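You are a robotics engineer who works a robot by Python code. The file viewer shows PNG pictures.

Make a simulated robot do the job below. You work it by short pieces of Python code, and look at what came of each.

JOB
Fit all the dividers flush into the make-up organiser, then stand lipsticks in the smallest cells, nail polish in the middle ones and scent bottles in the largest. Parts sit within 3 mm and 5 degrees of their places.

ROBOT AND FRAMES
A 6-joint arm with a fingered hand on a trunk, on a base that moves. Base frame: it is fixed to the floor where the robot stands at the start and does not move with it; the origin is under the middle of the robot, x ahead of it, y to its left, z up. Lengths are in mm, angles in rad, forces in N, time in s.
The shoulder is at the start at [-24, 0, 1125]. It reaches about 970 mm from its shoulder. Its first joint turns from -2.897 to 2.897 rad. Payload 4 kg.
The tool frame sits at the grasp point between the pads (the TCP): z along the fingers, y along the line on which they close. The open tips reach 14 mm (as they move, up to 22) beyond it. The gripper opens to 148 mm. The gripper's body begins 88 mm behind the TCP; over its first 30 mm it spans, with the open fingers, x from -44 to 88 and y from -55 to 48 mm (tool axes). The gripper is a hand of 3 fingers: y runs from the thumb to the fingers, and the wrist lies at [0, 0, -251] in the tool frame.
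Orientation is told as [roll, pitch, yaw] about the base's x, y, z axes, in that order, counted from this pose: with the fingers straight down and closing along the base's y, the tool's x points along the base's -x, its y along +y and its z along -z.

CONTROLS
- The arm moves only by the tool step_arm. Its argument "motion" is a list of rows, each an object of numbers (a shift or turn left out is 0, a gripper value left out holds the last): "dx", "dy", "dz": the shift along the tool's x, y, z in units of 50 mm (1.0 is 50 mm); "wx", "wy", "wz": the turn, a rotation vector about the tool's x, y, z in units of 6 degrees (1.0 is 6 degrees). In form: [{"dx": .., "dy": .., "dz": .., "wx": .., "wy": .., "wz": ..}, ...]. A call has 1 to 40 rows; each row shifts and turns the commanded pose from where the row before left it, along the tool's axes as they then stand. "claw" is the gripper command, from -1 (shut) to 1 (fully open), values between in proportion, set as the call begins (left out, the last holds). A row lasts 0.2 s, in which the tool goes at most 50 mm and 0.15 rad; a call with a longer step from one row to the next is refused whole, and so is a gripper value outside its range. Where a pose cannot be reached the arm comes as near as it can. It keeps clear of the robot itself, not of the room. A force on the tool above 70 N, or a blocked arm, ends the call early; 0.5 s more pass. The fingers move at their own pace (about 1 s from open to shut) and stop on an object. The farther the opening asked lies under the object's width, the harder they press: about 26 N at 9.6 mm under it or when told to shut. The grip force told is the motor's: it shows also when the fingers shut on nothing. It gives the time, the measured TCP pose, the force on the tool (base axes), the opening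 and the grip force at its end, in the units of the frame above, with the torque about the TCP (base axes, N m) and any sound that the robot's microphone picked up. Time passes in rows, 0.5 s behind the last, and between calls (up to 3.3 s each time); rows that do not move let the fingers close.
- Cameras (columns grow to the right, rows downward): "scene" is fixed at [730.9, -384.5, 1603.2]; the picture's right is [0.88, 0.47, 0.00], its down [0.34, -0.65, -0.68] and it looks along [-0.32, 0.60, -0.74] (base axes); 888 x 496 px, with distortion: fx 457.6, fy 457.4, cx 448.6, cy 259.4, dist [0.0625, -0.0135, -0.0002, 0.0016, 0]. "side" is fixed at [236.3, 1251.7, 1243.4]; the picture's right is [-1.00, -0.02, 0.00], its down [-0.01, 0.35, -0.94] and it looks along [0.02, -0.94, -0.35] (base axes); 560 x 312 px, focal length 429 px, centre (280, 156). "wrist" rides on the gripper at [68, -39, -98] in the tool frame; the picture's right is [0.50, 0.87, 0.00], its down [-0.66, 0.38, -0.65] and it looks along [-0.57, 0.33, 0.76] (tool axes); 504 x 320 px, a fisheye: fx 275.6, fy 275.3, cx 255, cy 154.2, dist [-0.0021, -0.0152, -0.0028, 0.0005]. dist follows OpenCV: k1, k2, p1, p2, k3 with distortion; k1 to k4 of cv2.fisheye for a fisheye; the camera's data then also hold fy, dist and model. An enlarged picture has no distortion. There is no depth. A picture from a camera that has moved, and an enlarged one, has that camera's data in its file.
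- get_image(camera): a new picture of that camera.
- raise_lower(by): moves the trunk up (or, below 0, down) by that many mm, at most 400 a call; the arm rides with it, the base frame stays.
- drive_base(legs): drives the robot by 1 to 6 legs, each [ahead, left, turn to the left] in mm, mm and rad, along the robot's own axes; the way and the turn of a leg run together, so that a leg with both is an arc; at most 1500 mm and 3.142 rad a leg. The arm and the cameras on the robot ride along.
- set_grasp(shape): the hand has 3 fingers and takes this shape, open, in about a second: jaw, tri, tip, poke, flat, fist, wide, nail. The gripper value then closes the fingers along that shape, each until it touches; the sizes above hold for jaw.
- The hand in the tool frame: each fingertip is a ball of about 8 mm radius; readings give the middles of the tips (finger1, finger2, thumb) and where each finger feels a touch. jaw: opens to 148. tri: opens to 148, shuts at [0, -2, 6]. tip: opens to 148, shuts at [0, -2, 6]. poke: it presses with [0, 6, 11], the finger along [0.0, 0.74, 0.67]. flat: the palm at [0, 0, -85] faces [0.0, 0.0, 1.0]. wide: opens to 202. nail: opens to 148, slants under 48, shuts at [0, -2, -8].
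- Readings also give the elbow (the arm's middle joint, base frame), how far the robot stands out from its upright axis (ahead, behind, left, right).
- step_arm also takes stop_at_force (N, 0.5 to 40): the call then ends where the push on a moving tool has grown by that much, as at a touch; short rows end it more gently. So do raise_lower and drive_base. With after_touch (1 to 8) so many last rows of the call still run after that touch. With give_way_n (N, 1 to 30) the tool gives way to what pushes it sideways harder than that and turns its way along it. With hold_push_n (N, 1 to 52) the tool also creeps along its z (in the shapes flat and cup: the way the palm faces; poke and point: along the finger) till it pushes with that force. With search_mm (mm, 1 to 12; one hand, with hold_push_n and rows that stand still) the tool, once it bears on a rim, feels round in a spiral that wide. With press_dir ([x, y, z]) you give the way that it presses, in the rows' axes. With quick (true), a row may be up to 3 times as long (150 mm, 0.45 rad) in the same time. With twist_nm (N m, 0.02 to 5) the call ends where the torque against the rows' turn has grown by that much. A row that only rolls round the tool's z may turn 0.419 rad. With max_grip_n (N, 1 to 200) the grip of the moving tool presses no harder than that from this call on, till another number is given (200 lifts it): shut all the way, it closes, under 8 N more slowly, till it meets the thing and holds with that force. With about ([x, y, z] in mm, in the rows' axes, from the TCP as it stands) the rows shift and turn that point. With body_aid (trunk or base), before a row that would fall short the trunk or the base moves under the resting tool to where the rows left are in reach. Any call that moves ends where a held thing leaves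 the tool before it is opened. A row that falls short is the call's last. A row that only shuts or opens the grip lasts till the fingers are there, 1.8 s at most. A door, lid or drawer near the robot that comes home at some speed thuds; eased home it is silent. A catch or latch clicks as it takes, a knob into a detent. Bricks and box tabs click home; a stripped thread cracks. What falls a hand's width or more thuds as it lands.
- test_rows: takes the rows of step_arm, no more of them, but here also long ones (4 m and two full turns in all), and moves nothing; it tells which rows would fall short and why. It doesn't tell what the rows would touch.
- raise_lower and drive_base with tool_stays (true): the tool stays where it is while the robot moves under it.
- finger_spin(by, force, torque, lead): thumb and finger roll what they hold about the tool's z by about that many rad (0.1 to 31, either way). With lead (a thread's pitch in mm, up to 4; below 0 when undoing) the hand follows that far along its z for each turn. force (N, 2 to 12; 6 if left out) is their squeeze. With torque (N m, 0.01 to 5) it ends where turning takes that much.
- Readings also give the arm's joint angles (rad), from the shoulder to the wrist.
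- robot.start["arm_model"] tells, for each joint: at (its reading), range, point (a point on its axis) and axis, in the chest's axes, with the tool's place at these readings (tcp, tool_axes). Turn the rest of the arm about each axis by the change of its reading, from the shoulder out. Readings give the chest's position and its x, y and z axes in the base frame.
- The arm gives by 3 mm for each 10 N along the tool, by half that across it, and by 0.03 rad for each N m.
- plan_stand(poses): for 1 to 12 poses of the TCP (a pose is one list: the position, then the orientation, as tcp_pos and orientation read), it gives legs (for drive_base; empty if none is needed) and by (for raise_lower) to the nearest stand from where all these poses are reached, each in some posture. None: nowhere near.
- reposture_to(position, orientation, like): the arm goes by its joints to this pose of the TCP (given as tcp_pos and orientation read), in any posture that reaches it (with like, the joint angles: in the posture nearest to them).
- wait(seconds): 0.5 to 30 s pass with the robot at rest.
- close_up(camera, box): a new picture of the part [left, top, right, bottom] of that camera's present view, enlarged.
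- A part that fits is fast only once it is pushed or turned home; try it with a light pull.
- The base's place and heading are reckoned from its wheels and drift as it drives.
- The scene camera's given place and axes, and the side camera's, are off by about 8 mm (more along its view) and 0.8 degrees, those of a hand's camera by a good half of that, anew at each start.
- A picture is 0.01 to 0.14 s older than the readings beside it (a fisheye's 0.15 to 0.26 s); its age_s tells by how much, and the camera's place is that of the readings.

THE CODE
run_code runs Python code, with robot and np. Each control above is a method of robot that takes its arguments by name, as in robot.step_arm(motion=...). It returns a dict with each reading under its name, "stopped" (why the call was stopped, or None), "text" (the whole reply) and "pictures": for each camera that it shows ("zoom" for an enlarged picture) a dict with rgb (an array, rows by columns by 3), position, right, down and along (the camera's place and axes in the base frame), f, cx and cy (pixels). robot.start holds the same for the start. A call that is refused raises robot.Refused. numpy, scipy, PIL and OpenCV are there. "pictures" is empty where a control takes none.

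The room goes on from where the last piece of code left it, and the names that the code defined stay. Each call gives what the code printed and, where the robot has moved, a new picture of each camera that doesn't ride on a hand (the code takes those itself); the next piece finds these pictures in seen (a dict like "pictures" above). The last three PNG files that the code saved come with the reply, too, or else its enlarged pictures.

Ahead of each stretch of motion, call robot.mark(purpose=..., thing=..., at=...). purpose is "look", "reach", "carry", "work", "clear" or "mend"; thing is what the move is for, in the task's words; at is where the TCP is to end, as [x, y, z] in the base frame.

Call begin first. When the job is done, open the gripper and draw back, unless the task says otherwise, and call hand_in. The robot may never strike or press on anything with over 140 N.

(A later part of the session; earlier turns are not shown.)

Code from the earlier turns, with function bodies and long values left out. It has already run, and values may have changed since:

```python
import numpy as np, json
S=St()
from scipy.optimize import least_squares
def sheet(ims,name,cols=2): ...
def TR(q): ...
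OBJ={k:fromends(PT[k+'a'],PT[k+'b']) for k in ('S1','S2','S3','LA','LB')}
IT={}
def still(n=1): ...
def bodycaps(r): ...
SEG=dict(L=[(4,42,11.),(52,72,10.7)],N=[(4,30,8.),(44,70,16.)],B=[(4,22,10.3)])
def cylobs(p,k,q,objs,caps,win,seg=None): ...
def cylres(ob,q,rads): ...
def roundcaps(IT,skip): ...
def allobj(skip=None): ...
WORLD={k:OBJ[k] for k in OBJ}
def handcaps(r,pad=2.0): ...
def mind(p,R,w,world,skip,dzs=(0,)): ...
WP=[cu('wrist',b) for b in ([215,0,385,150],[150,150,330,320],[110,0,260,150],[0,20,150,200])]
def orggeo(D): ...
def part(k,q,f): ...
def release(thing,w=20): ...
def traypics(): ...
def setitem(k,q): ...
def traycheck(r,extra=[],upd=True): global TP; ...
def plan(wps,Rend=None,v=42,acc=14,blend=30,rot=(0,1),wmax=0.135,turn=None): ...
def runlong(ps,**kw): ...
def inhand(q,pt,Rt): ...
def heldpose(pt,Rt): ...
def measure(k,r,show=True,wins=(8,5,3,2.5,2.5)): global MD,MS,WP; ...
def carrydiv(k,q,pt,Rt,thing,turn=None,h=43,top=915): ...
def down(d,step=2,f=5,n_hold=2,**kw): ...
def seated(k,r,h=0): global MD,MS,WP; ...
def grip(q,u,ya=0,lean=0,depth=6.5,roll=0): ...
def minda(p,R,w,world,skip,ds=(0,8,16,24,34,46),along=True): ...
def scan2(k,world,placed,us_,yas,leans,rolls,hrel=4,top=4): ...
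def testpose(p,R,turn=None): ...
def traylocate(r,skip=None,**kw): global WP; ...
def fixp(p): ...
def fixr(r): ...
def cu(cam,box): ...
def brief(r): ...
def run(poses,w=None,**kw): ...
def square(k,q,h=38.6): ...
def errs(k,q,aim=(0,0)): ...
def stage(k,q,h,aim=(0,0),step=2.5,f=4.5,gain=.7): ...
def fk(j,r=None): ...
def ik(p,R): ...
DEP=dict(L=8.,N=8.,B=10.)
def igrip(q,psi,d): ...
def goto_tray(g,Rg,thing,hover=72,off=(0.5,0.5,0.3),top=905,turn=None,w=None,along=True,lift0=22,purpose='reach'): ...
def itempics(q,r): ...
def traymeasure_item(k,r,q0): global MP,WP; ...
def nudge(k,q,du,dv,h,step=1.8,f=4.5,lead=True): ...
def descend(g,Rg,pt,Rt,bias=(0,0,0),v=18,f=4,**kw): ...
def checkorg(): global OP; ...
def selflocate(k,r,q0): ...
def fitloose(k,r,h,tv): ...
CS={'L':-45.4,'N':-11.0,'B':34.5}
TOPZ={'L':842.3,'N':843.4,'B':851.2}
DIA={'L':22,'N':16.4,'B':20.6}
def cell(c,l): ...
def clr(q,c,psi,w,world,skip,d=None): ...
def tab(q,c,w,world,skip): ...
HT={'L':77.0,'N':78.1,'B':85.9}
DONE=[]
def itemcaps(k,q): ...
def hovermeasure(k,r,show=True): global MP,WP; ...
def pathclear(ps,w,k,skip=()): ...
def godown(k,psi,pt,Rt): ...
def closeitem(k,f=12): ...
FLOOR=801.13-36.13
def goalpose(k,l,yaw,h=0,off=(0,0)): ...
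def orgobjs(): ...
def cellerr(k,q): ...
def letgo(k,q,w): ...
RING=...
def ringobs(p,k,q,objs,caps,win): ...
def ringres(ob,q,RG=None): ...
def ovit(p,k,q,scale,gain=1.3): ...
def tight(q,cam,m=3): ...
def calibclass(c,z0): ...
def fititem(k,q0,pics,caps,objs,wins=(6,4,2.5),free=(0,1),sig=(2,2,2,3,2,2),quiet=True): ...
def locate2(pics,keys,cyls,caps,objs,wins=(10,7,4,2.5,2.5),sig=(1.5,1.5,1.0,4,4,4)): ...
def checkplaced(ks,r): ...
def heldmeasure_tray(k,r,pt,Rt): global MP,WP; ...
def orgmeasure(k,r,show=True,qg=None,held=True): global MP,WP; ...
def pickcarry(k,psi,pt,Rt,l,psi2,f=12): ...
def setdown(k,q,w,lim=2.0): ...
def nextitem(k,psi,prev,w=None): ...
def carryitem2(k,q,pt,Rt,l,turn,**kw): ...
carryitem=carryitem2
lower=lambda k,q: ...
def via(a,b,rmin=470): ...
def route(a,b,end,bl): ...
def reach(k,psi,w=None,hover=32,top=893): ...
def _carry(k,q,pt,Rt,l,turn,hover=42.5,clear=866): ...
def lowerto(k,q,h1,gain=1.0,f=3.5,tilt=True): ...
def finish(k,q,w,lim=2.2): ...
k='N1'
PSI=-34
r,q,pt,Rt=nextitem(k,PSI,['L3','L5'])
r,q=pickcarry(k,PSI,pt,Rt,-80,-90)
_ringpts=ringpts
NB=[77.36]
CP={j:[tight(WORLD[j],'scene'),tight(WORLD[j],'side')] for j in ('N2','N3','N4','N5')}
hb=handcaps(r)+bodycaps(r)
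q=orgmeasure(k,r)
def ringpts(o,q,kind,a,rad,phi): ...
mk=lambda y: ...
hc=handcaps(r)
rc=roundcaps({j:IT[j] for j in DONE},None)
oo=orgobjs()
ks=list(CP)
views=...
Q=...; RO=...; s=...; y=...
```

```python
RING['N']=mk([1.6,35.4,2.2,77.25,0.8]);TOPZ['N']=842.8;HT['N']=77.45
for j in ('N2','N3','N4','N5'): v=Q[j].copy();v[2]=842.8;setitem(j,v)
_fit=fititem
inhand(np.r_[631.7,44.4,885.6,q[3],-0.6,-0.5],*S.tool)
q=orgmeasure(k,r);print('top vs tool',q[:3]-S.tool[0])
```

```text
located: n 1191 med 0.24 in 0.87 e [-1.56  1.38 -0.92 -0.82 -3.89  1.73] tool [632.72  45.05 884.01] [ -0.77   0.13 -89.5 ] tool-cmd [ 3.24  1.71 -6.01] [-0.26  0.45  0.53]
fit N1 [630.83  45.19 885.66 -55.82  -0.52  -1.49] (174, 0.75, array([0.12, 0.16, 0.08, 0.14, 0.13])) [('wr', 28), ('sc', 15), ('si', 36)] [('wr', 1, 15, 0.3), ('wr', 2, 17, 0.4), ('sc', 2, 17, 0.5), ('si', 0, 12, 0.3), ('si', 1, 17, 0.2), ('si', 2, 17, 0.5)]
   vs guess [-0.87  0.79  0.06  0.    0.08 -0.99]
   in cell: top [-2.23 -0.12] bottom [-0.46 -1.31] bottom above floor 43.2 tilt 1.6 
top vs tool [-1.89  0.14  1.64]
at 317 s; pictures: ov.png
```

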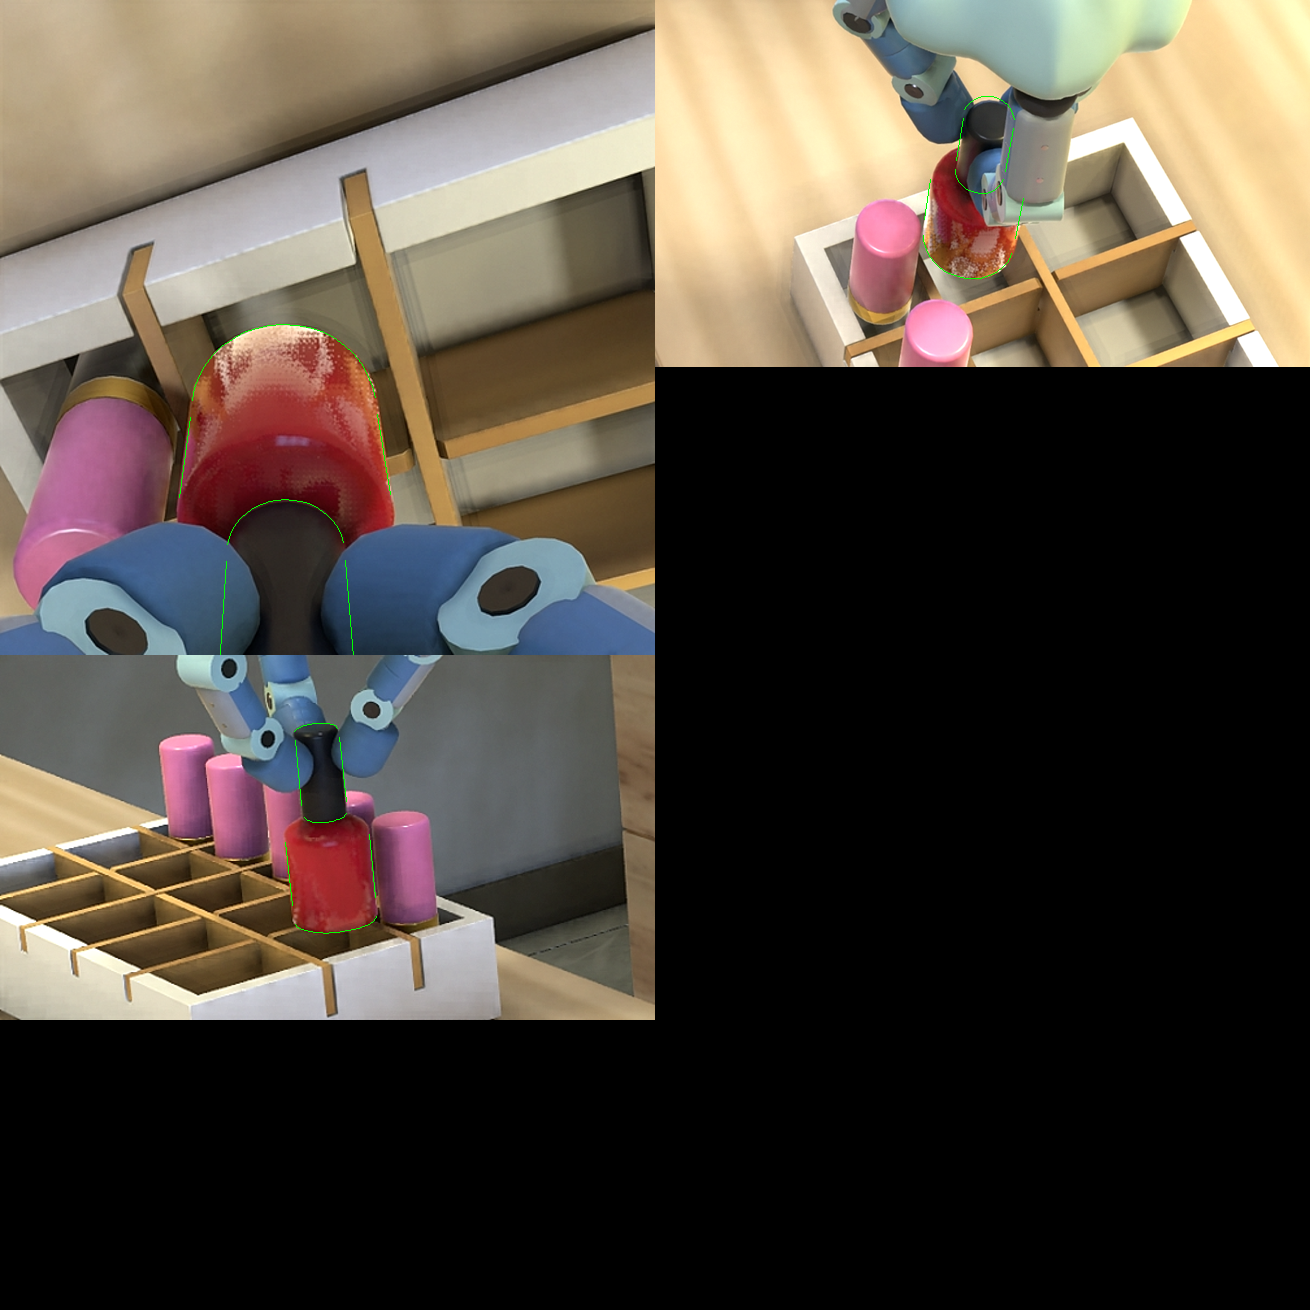

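```python
_ringobs=ringobs
def ringobs(p,k,q,objs,caps,win): return [o for o in _ringobs(p,k,q,objs,caps,win) if not (k[0]=='N' and p['cam']=='wrist' and o['i']==1)]
inhand(np.r_[631.5,43.8,885.6,q[3],-0.5,0],*S.tool)
q=orgmeasure(k,r,show=False);print('top vs tool',q[:3]-S.tool[0])
```

```text
located: n 1196 med 0.24 in 0.86 e [-1.55  1.39 -0.92 -0.86 -3.86  1.71] tool [632.72  45.06 884.01] [ -0.77   0.12 -89.5 ] tool-cmd [ 3.25  1.72 -6.01] [-0.26  0.45  0.53]
fit N1 [631.64  43.76 885.38 -55.82  -0.38  -0.25] (166, 0.73, array([0.14, 0.16, 0.06, 0.16, 0.13])) [('wr', 28), ('sc', 16), ('si', 37)] [('wr', 2, 17, 0.4), ('sc', 0, 4, 0.3), ('sc', 2, 17, 0.7), ('si', 0, 13, 0.1), ('si', 1, 17, 0.3), ('si', 2, 17, 0.5)]
   vs guess [ 0.14 -0.05 -0.22  0.    0.13 -0.25]
   in cell: top [-0.67 -0.66] bottom [-0.47 -1.24] bottom above floor 42.9 tilt 0.5 
top vs tool [-1.08 -1.3   1.36]
at 317 s; pictures: 1355_zoom.png, 1356_zoom.png, 1357_zoom.png
```

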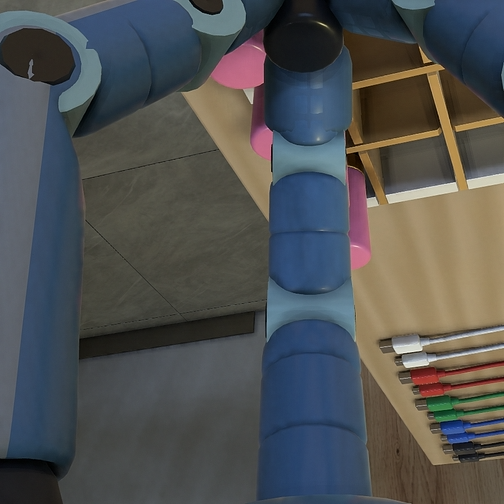

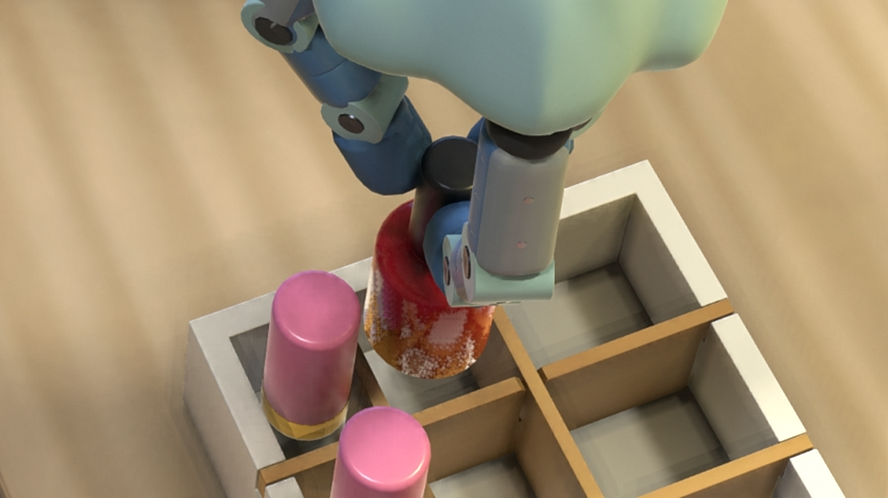

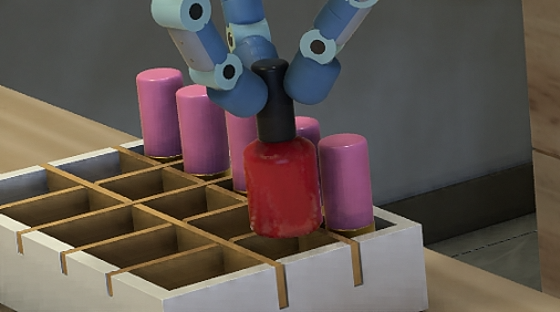

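```python
CS.update(N=-10.8,B=34.6)
def insert(k,q,mid=8,g1=.85):
    r,q=lowerto(k,q,mid,gain=g1)
    if r['stopped']: print('STOPPED early');return r,q,False
    r,q=lowerto(k,q,-0.3,gain=.6 if np.hypot(*S.err[1][:2])>.8 else 0,tilt=False)
    return r,q,True
r,q,ok=insert(k,q)
print([ (w,mind(*S.tool,w,{j:WORLD[j] for j in DONE},[])[:2]) for w in (24,26,28)])
```

```text
t 318.7 tcp [633.0, 42.5, 850.5] read-cmd [ 2.62 -0.98 -4.58] F [-0.03, 0.16, -0.61] M [0.02, -0.01, 0.0] w 13.1 gf 12.6 j [0.3, 0.564, 0.0, 1.97, 0.099, 0.485, 0.054] 
      fingertips: [[11.0, 6.1, 6.2], [-11.3, 7.1, 6.4], [-0.5, -15.5, 5.7]] | touch: [[6.7, 3.2, 6.0], [-8.0, 3.8, 5.5], [-0.1, -9.1, 5.0]]
located: n 1057 med 0.23 in 0.85 e [-0.94  1.72 -0.76 -0.91 -0.63 -0.27] tool [633.77  45.13 849.54] [ -0.43   0.33 -89.51] tool-cmd [ 3.4   1.65 -5.55] [-0.1   0.23  0.53]
fit N1 [631.78  45.38 851.38 -55.83  -0.01   0.85] (86, 0.81, array([0.29, 0.63, 0.17, 0.19, 0.71])) [('wr', 27), ('sc', 8), ('si', 20)] [('si', 0, 14, 0.3), ('si', 1, 17, 0.2)]
   vs guess [-0.9   1.55  0.49  0.   -0.02  1.11]
   in cell: top [-1.63  0.45] bottom [-2.75  0.73] bottom above floor 8.9 tilt 0.8 
t 320.3 tcp [634.3, 44.4, 841.6] read-cmd [ 2.98  2.34 -4.25] F [0.08, 0.4, 2.32] M [0.03, 0.0, 0.01] w 13.1 gf 12.3 j [0.302, 0.583, 0.0, 1.965, 0.103, 0.469, 0.049] 
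      fingertips: [[11.0, 6.1, 6.2], [-11.3, 7.1, 6.4], [-0.5, -15.5, 5.7]] | touch: [[5.7, 2.6, 6.0], [-8.3, 5.2, 6.5], [-0.1, -8.9, 4.9]]
located: n 966 med 0.24 in 0.85 e [-0.47  1.09  0.05 -0.28 -2.4  -0.12] tool [634.32  44.18 841.74] [ -0.32   0.32 -89.53] tool-cmd [ 2.99  2.11 -4.1 ] [0.02 0.22 0.51]
fit N1 [633.19  42.68 843.08 -55.84   0.42   2.19] (78, 0.86, array([0.11, 0.16, 0.09, 0.14, 0.25])) [('wr', 23), ('sc', 12), ('si', 11)] [('sc', 0, 3, 0.2), ('sc', 1, 3, 2.3), ('si', 0, 9, 0.6), ('si', 1, 17, 0.1)]
   vs guess [ 0.86 -1.75 -0.5   0.    0.34  1.41]
   in cell: top [ 1.21 -0.65] bottom [-1.52  0.65] bottom above floor 0.7 tilt 2.2 
[(24, [(5.8, 'L2', 'f2.0'), (6.1, 'L1', 'th.0')]), (26, [(5.5, 'L2', 'f2.0'), (6.1, 'L1', 'th.0')]), (28, [(5.2, 'L2', 'f2.0'), (6.2, 'L1', 'th.0')])]
at 320 s; pictures: scene, side, 1369_zoom.png, 1370_zoom.png, 1371_zoom.png
```

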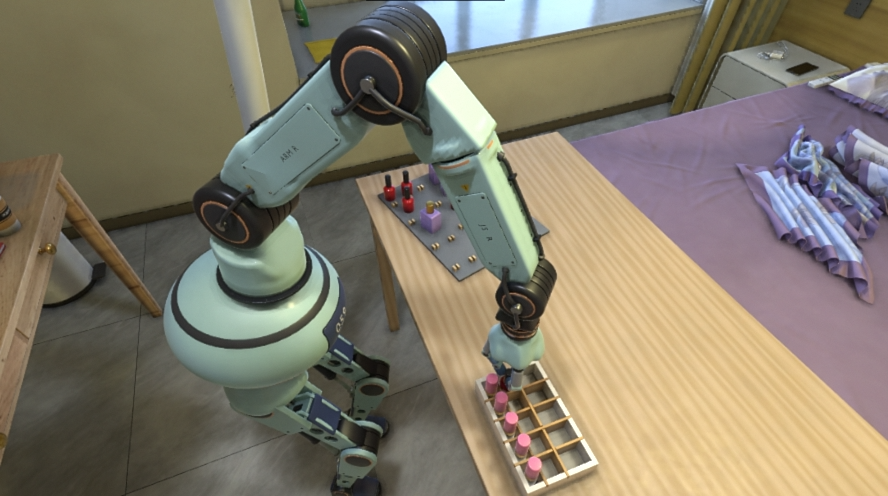

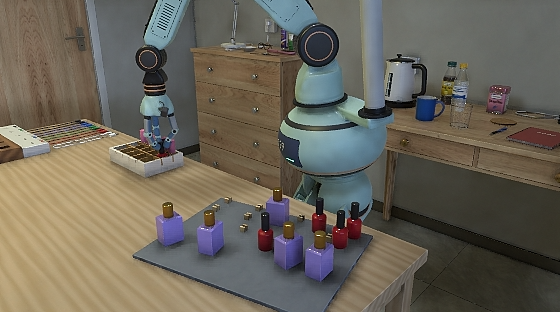

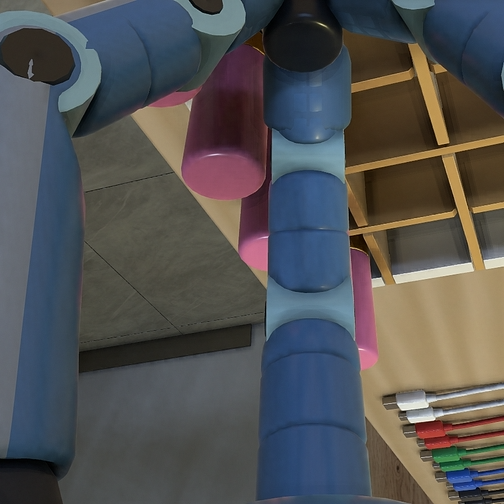

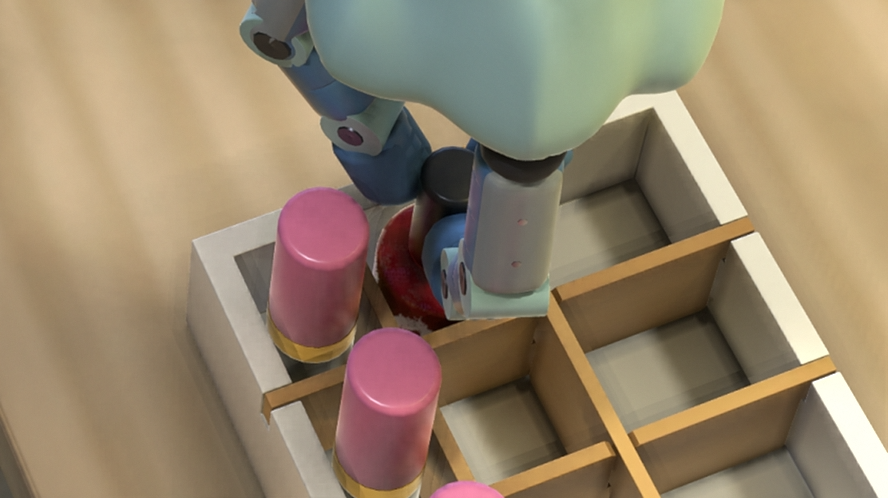

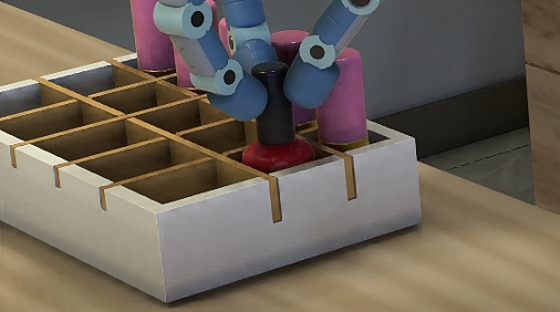

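```python
_orgmeasure=orgmeasure
def orgmeasure(k,r,show=True,qg=None,held=True):
    inh=S.inh;q=_orgmeasure(k,r,show,qg,held)
    if k[0]!='B' and q[2]-HT[k[0]]-FLOOR<25:      # foot hidden in the cell: trust the grip measured above the rim
        S.inh=inh;q2=heldpose(*S.tool);q2[2]=q[2];inhand(q2,*S.tool);print('   by the hand:',end='');S.err=cellerr(k,q2);return q2
    return q
r=finish(k,q,27)
k='N2';PSI=-14
r,q,pt,Rt=nextitem(k,PSI,['L1','L2','N1'])
```

```text
t 321.4 tcp [633.9, 43.8, 841.4] read-cmd [ 2.58  1.74 -4.45] F [0.01, 0.42, 1.39] M [0.0, -0.02, 0.0] w 28.1 gf 0.0 j [0.302, 0.586, 0.0, 1.965, 0.103, 0.469, 0.049] 
      fingertips: [[18.4, 10.7, 5.4], [-19.5, 10.0, 5.9], [-0.2, -21.6, 6.9]]
rows 26 clear [(2.6, 'N1', 'th.0'), (19.9, 'N2', 'f2.0'), (53.5, 'B2', 'f2.0')] min radius 444.0
t 326.7 tcp [292.6, 490.1, 876.4] read-cmd [ 1.94 -0.58  0.6 ] F [-0.06, 0.06, 0.02] M [-0.04, -0.02, 0.0] w 27.5 gf 0.0 j [-0.909, 0.668, 0.0, 1.723, -0.164, 0.67, 0.15] 
      fingertips: [[18.4, 10.7, 5.4], [-19.5, 10.0, 5.9], [-0.2, -21.6, 6.9]]
L1 in cell [0.94 0.01] (160, 0.77, array([0.03, 0.04])) 
L2 in cell [-0.06  0.01] (127, 0.79, array([0.03, 0.05])) 
N1 in cell [ 1.04 -0.45] (131, 0.63, array([0.04, 0.07])) 
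   item vs known [ 0.02 -0.2   0.  ] (208, 0.86, array([0.03, 0.07]))
located: n 605 113 52 med 0.35 e [-0.63 -0.96  0.61  2.01 -1.15  0.59] tool-cmd [ 1.28  0.63 -0.55] [0.25 0.13 0.29]
   wrist-only item vs that [ 0.35 -0.04  0.  ] (86, 0.45, array([0.1 , 0.04]))
at 327 s; pictures: scene, side, ov.png
```

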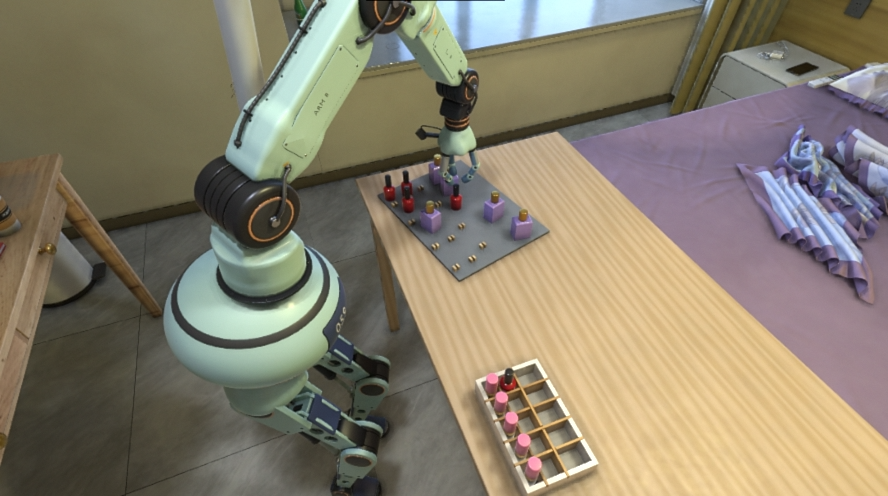

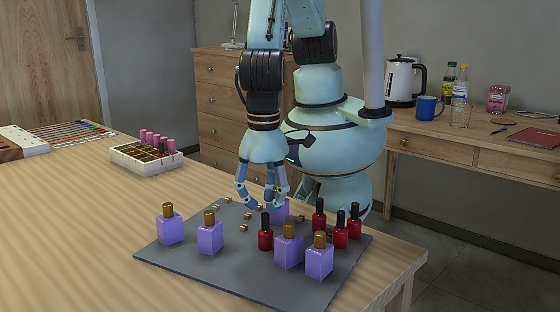

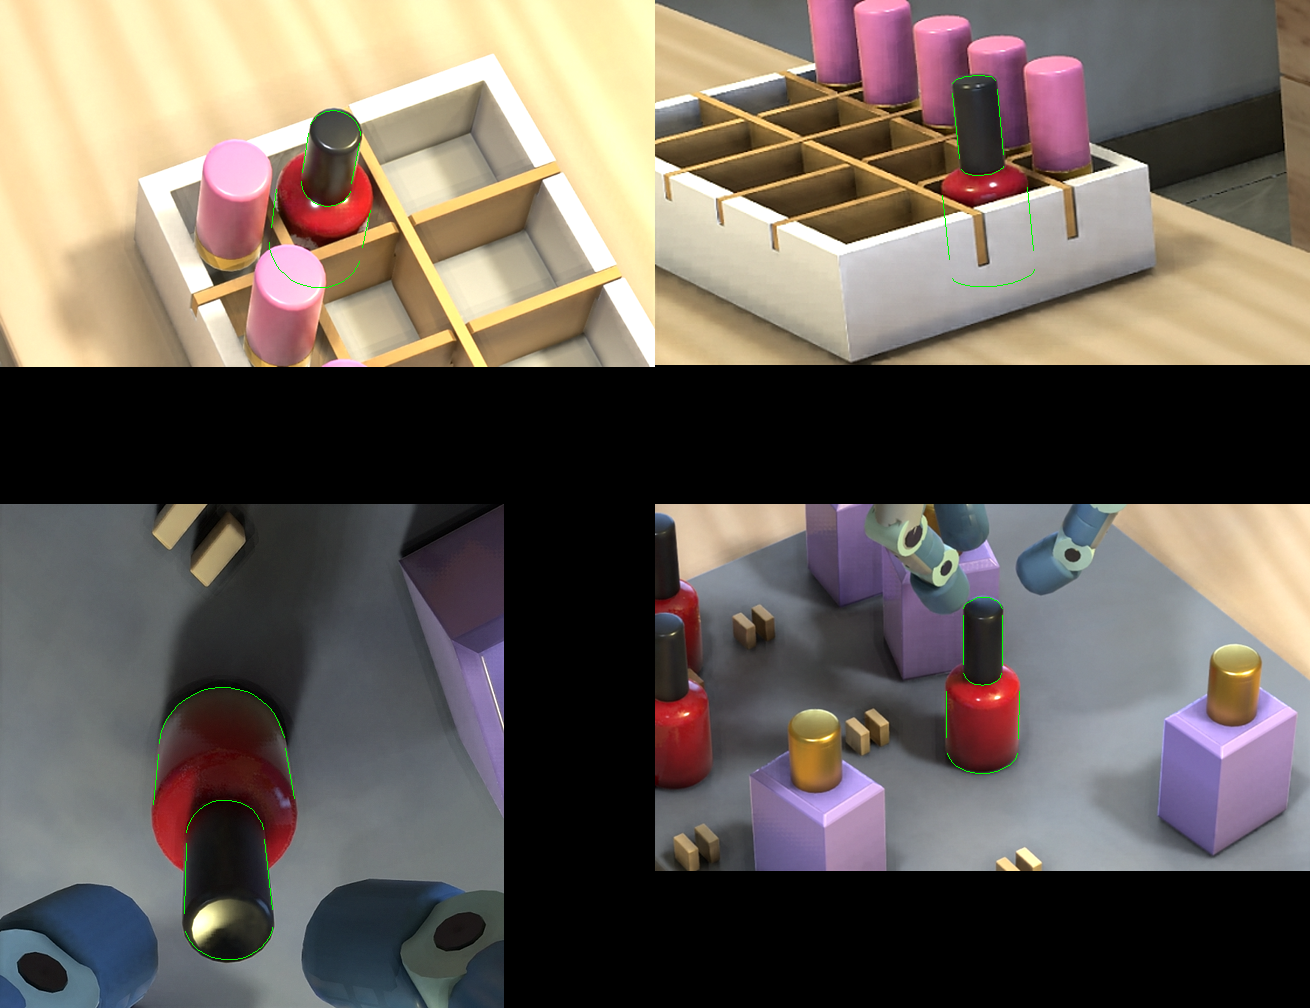

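```python
def pickcarry(k,psi,pt,Rt,l,psi2,f=12):
    r=godown(k,psi,pt,Rt);assert not r['stopped'] and 'touch:' not in r['text']
    q,pt,Rt=hovermeasure(k,r,show=False);d=pt-igrip(q,psi,DEP[k[0]])[0];print('tool - goal',d);assert np.hypot(*d[:2])<2.8 and abs(d[2])<2.6
    sh=-d*[.5,.5,0] if np.hypot(*d[:2])>1.6 else np.zeros(3)
    r=run([(S.p+sh,S.R)],w=0,max_grip_n=f);pt=pt+sh*1.5
    if r['gripper_force']<f*.7: r=run(still(1))
    assert abs(r['width']-DIA[k[0]]+3)<3.5
    q=heldmeasure_tray(k,r,pt,Rt)
    turn=psi2-psi if k[0]!='B' else psi2-psi+(OBJ['O'][3]+90-q[3]-(psi2-psi)+90)%180-90
    r=carryitem(k,q,pt,Rt,l,turn);assert not r['stopped']
    return r,orgmeasure(k,r)
r,q=pickcarry(k,PSI,pt,Rt,-40,-90)
```

```text
t 328.0 tcp [292.5, 490.6, 844.1] read-cmd [ 1.6  -0.46  0.05] F [-0.52, 0.07, -0.12] M [-0.01, 0.02, -0.02] w 27.5 gf 0.0 j [-0.902, 0.73, 0.0, 1.717, -0.176, 0.614, 0.161] 
      fingertips: [[18.4, 10.7, 5.4], [-19.5, 10.0, 5.9], [-0.2, -21.6, 6.9]]
   item vs known [0.01 0.   0.  ] (188, 0.81, array([0.04, 0.07]))
located: n 577 89 26 med 0.35 e [-1.95 -0.66  0.58  1.84 -0.49 -0.  ] tool-cmd [0.72 0.83 0.4 ] [0.27 0.18 0.41]
   wrist-only item vs that [ 0.32 -0.09  0.  ] (55, 0.71, array([0.06, 0.04]))
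tool - goal [-0.57  0.2   0.95]
t 329.3 tcp [292.5, 490.6, 844.0] read-cmd [ 1.6  -0.46 -0.05] F [-0.23, 0.04, 0.04] M [0.02, -0.01, 0.02] w 14.0 gf 11.7 j [-0.902, 0.73, 0.0, 1.717, -0.176, 0.613, 0.161] 
      fingertips: [[12.0, 6.6, 4.4], [-13.5, 6.4, 5.0], [-0.8, -13.0, 4.4]] | touch: [[7.7, 4.6, 5.2], [-7.5, 4.3, 5.7], [0.4, -7.7, 6.0]]
   held vs standing [ 0.77 -0.01  0.95  0.    0.81  0.84] (191, 0.83)
rows 30 psi [ -0.41  -0.57 -90.14] clear [(6.2, 'L2', 'held'), (10.1, 'N1', 'held'), (16.2, 'B4', 'f1.1')]
t 335.4 tcp [662.6, 16.7, 884.3] read-cmd [ 3.72 -0.16 -5.24] F [-0.41, 0.34, -0.9] M [-0.02, 0.0, -0.01] w 14.0 gf 11.6 j [0.361, 0.539, 0.0, 1.871, 0.073, 0.62, 0.023] 
      fingertips: [[12.7, 6.2, 4.8], [-13.5, 6.4, 5.0], [-0.8, -13.0, 4.4]] | touch: [[7.5, 5.5, 4.9], [-8.0, 4.2, 5.0], [-0.4, -8.4, 4.8]]
located: n 1271 med 0.28 in 0.84 e [-1.25  1.75 -0.45  0.1  -2.76 -0.39] tool [663.01  18.34 883.83] [ -0.63  -0.35 -89.57] tool-cmd [ 4.12  1.47 -5.71] [-0.21  0.22  0.57]
fit N2 [663.25  17.17 884.39 -75.85  -0.11   0.12] (149, 0.79, array([0.12, 0.16, 0.08, 0.13, 0.14])) [('wr', 28), ('sc', 17), ('si', 27)] [('wr', 2, 17, 0.5), ('sc', 0, 4, 0.2), ('sc', 2, 17, 0.8), ('si', 0, 8, 0.3), ('si', 1, 17, 0.3), ('si', 2, 14, 0.6)]
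   vs guess [ 0.18 -0.35  1.25  0.    0.35 -0.03]
   in cell: top [0.62 0.05] bottom [0.4  0.02] bottom above floor 41.9 tilt 0.2
at 335 s; pictures: scene, side, ov.png
```

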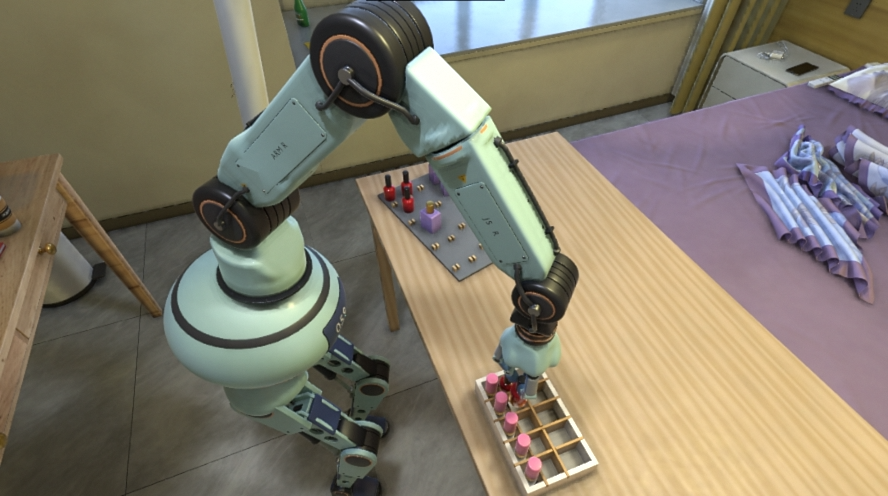

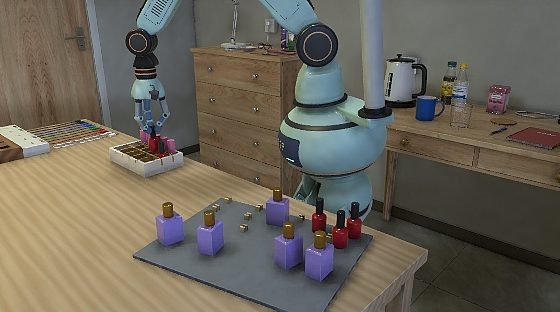

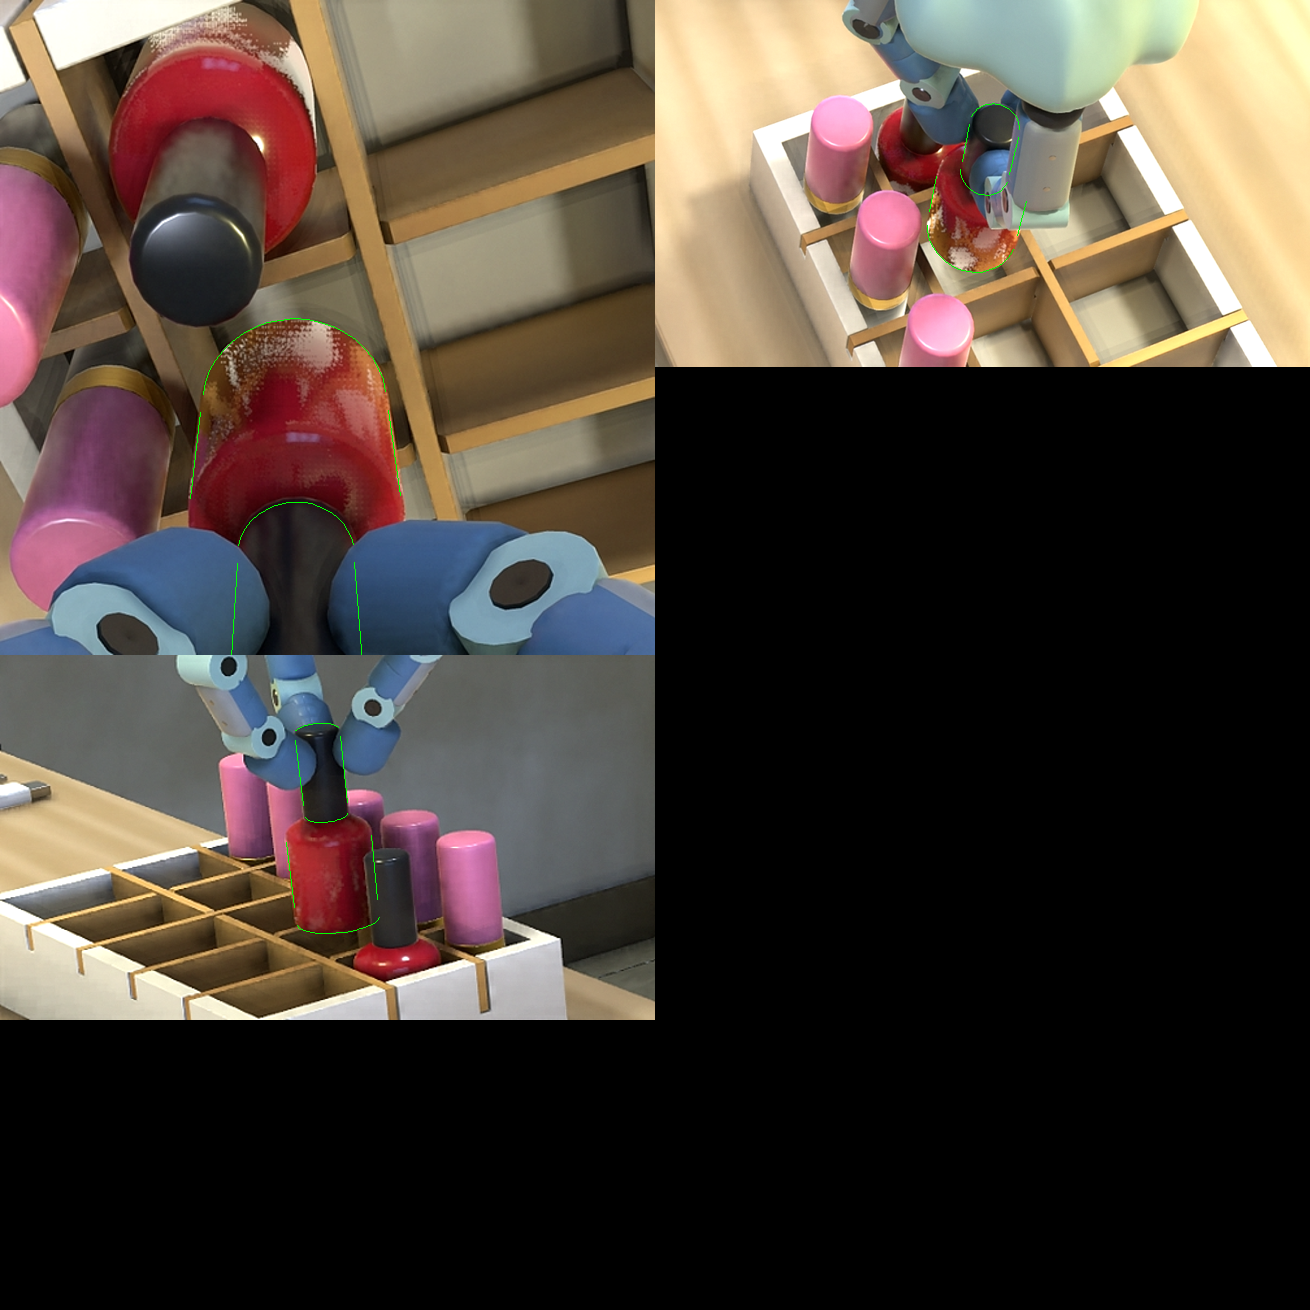

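```python
def place(k,q,w):
    tp,bt=S.err;big=np.hypot(*bt[:2])>1.3 or np.hypot(*(tp-bt)[:2])>1.6
    if big:
        r,q,ok=insert(k,q);assert ok
    else: r,q=lowerto(k,q,-0.3,gain=.7 if np.hypot(*bt[:2])>.6 else 0,tilt=False)
    cl=mind(*S.tool,w,{j:WORLD[j] for j in DONE},[])[:2];print('room to open',cl);assert not cl or cl[0][0]>1
    return finish(k,q,w,lim=2.5)
r=place(k,q,27)
k='N3';PSI=-1
r,q,pt,Rt=nextitem(k,PSI,['L2','L4','N1','N2'])
```

```text
t 338.2 tcp [661.2, 18.7, 842.2] read-cmd [ 2.32  1.84 -5.1 ] F [0.04, -0.3, -0.41] M [0.01, -0.02, 0.0] w 14.4 gf 12.3 j [0.356, 0.625, 0.0, 1.869, 0.082, 0.534, 0.016] 
      fingertips: [[12.7, 6.2, 4.8], [-12.4, 7.7, 5.6], [-0.8, -13.0, 4.4]] | touch: [[6.9, 4.6, 5.2], [-8.1, 4.3, 5.0], [0.4, -8.0, 4.9]]
located: n 1053 med 0.32 in 0.82 e [-1.79  0.86 -0.89 -0.56 -3.32 -0.9 ] tool [662.45  18.71 842.51] [ -0.64  -0.37 -89.58] tool-cmd [ 3.57  1.85 -4.79] [-0.23  0.2   0.57]
fit N2 [662.05  18.08 843.02 -75.85   1.25  -1.09] (56, 0.82, array([0.37, 0.98, 0.24, 0.29, 1.07])) [('wr', 12), ('sc', 10), ('si', 9)] [('si', 0, 8, 0.4), ('si', 1, 17, 0.2)]
   vs guess [-0.65  0.53 -0.05  0.    1.37 -1.2 ]
   in cell: top [-0.88 -0.07] bottom [1.29 0.49] bottom above floor 0.6 tilt 1.7 
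   by the hand:   in cell: top [-0.04 -0.04] bottom [-0.26 -0.09] bottom above floor 0.6 tilt 0.2 
room to open [(4.4, 'L1', 'th.0'), (5.9, 'L4', 'f2.0')]
t 339.4 tcp [663.1, 16.5, 841.7] read-cmd [ 4.22 -0.36 -5.6 ] F [-0.37, -0.18, 0.49] M [-0.03, -0.01, -0.03] w 29.3 gf 0.1 j [0.356, 0.627, 0.0, 1.869, 0.082, 0.532, 0.016] 
      fingertips: [[17.7, 11.8, 6.6], [-19.2, 11.2, 5.4], [0.6, -20.2, 5.3]]
rows 28 clear [(5.2, 'L1', 'th.0'), (5.7, 'N2', 'f2.0'), (20.2, 'N3', 'th.0')] min radius 434.0
t 345.1 tcp [178.7, 418.3, 875.8] read-cmd [-0.26 -1.4   0.  ] F [-0.22, 0.03, -0.39] M [-0.04, 0.02, 0.0] w 28.2 gf 0.2 j [-1.124, 0.543, 0.0, 2.046, -0.251, 0.497, 0.229] 
      fingertips: [[17.7, 11.8, 6.6], [-18.8, 11.5, 5.6], [0.6, -20.2, 5.3]]
L2 in cell [-0.07  0.01] (127, 0.78, array([0.03, 0.05])) 
L4 in cell [-0.14 -0.1 ] (121, 0.79, array([0.03, 0.05])) 
N1 in cell [ 1.06 -0.48] (126, 0.67, array([0.04, 0.09])) 
N2 in cell [ 0.15 -0.43] (127, 0.69, array([0.04, 0.08])) 
   item vs known [0.03 0.02 0.  ] (186, 0.81, array([0.04, 0.08]))
located: n 45 286 157 med 0.41 e [-0.74  1.12 -1.91 -1.08 -4.32 -4.19] tool-cmd [-0.39 -0.36 -0.45] [ 0.2  -0.33  0.28]
   wrist-only item vs that [-0.02 -0.05  0.  ] (89, 0.64, array([0.05, 0.04]))
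at 345 s; pictures: scene, side, ov.png
```

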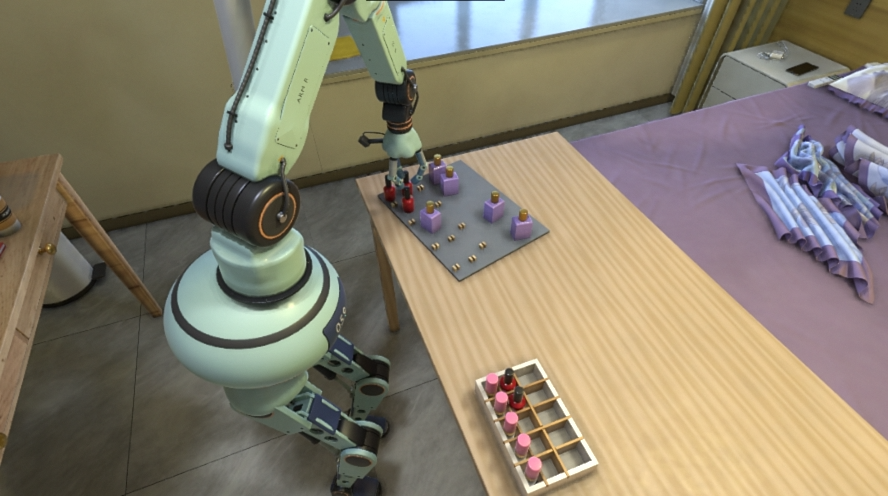

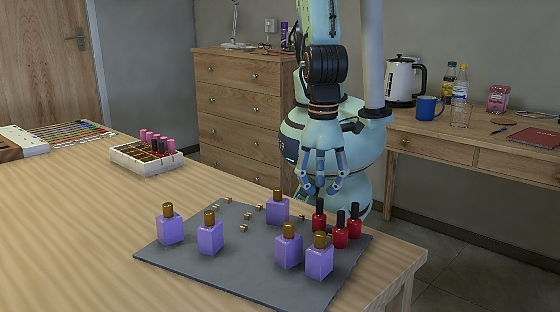

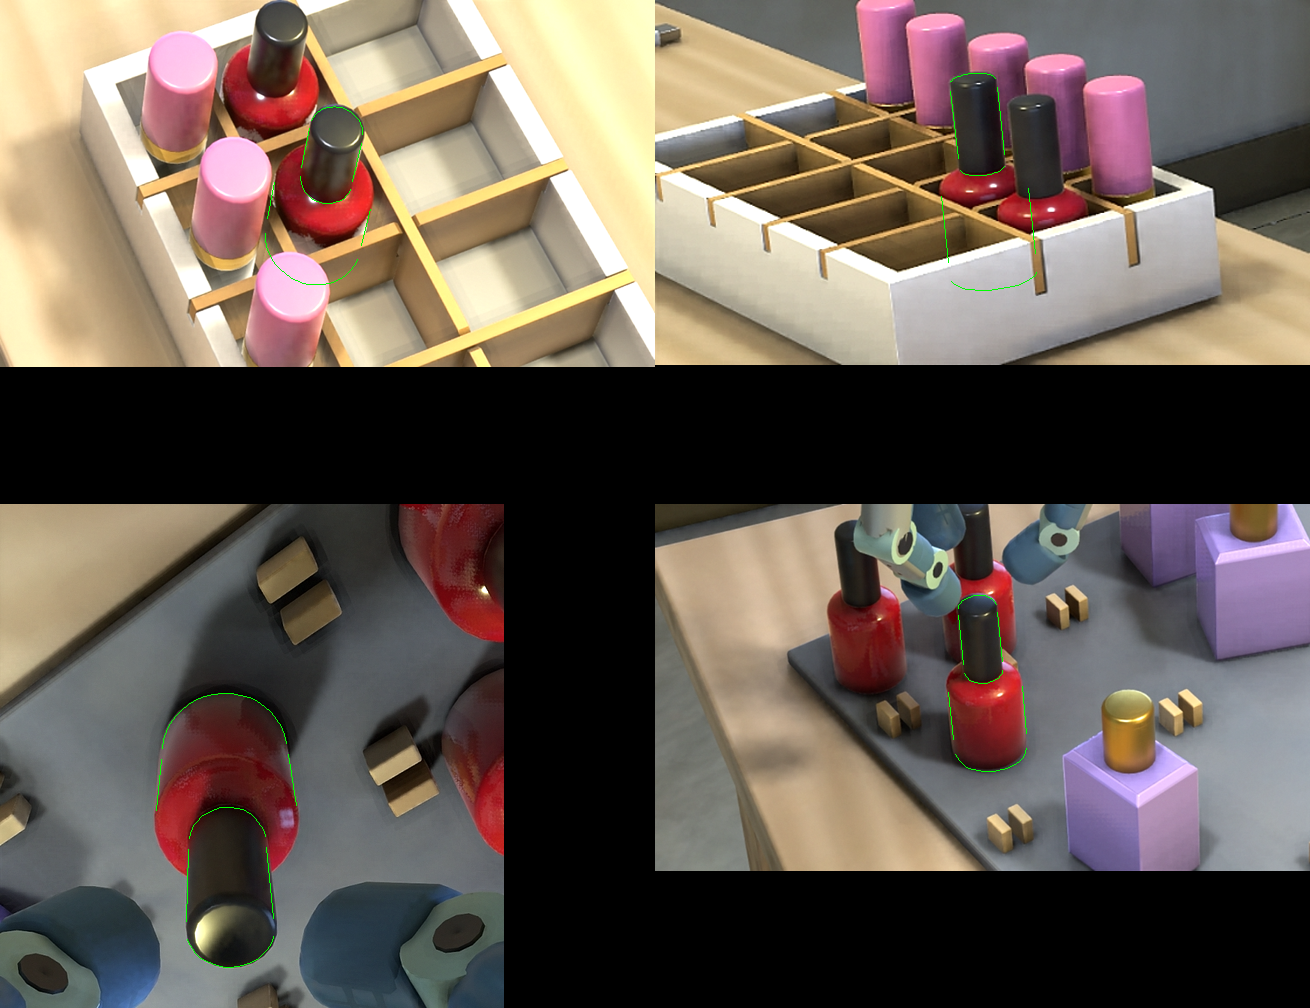

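```python
r,q=pickcarry(k,PSI,pt,Rt,0,-89)
```

```text
t 346.6 tcp [181.9, 419.6, 843.0] read-cmd [ 1.03 -1.68 -0.95] F [-0.09, 0.03, 0.06] M [0.01, 0.01, -0.01] w 28.2 gf 0.0 j [-1.107, 0.623, 0.0, 2.03, -0.264, 0.435, 0.229] 
      fingertips: [[17.7, 11.8, 6.6], [-18.8, 11.5, 5.6], [0.6, -20.2, 5.3]]
   item vs known [-0.01 -0.03  0.  ] (169, 0.75, array([0.05, 0.09]))
located: n 3 248 112 med 0.31 e [-1.11  0.49 -1.29 -1.63 -2.98 -2.55] tool-cmd [ 0.39 -0.07 -2.78] [0.18 0.07 0.53]
   wrist-only item vs that [-0.05 -0.02  0.  ] (55, 0.6, array([0.06, 0.04]))
tool - goal [ 0.79  0.32 -2.32]
t 348.1 tcp [181.9, 419.6, 842.9] read-cmd [ 1.03 -1.68 -1.05] F [0.18, -0.14, 0.12] M [0.02, 0.03, 0.0] w 13.2 gf 7.8 j [-1.107, 0.623, 0.0, 2.032, -0.264, 0.435, 0.229] 
      fingertips: [[12.4, 7.0, 5.5], [-12.2, 6.1, 6.2], [-0.7, -13.8, 5.4]] | touch: [[7.5, 3.5, 6.5], [-7.1, 4.2, 6.6], [0.3, -7.8, 5.8]]
t 348.5 tcp [181.9, 419.6, 843.0] read-cmd [ 1.03 -1.68 -0.95] F [0.25, 0.26, 0.09] M [-0.02, 0.01, -0.02] w 12.5 gf 8.5 j [-1.107, 0.623, 0.0, 2.032, -0.264, 0.435, 0.229] 
      fingertips: [[12.4, 7.0, 5.5], [-10.6, 5.3, 5.5], [0.4, -14.3, 5.7]] | touch: [[8.4, 4.6, 5.7], [-7.6, 3.7, 6.2], [0.1, -7.6, 5.5]]
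   held vs standing [ 0.21 -0.02  0.91  0.    0.19 -0.29] (181, 0.75)
rows 33 psi [ -0.2    0.31 -89.14] clear [(6.5, 'L4', 'held'), (10.9, 'N2', 'held'), (13.3, 'B3', 'held')]
t 355.2 tcp [693.1, -10.6, 881.9] read-cmd [ 3.9   0.1  -4.42] F [-0.11, -0.01, -0.78] M [0.01, -0.02, 0.02] w 12.0 gf 8.4 j [0.424, 0.595, 0.0, 1.765, 0.101, 0.668, -0.073] 
      fingertips: [[12.4, 7.0, 5.5], [-12.3, 5.7, 5.6], [0.4, -14.3, 5.7]] | touch: [[7.9, 3.8, 5.7], [-7.3, 3.2, 6.1], [0.2, -8.1, 6.5]]
located: n 1043 med 0.29 in 0.89 e [-0.46  0.79  0.12 -0.78 -1.64 -1.45] tool [692.92  -8.88 881.94] [ -0.52   0.35 -88.84] tool-cmd [ 3.72  1.82 -4.38] [-0.33  0.04  0.3 ]
fit N3 [692.92  -7.98 883.33 -88.23  -0.31  -0.21] (147, 0.78, array([0.2 , 0.38, 0.1 , 0.17, 0.32])) [('wr', 28), ('sc', 14), ('si', 26)] [('wr', 2, 17, 0.4), ('sc', 2, 17, 0.6), ('si', 0, 14, 0.3), ('si', 1, 17, 0.3), ('si', 2, 14, 0.6)]
   vs guess [ 0.19  0.57 -1.13  0.    0.19 -0.19]
   in cell: top [-0.49  0.75] bottom [-0.6   0.26] bottom above floor 40.9 tilt 0.4
at 355 s; pictures: scene, side, ov.png
```

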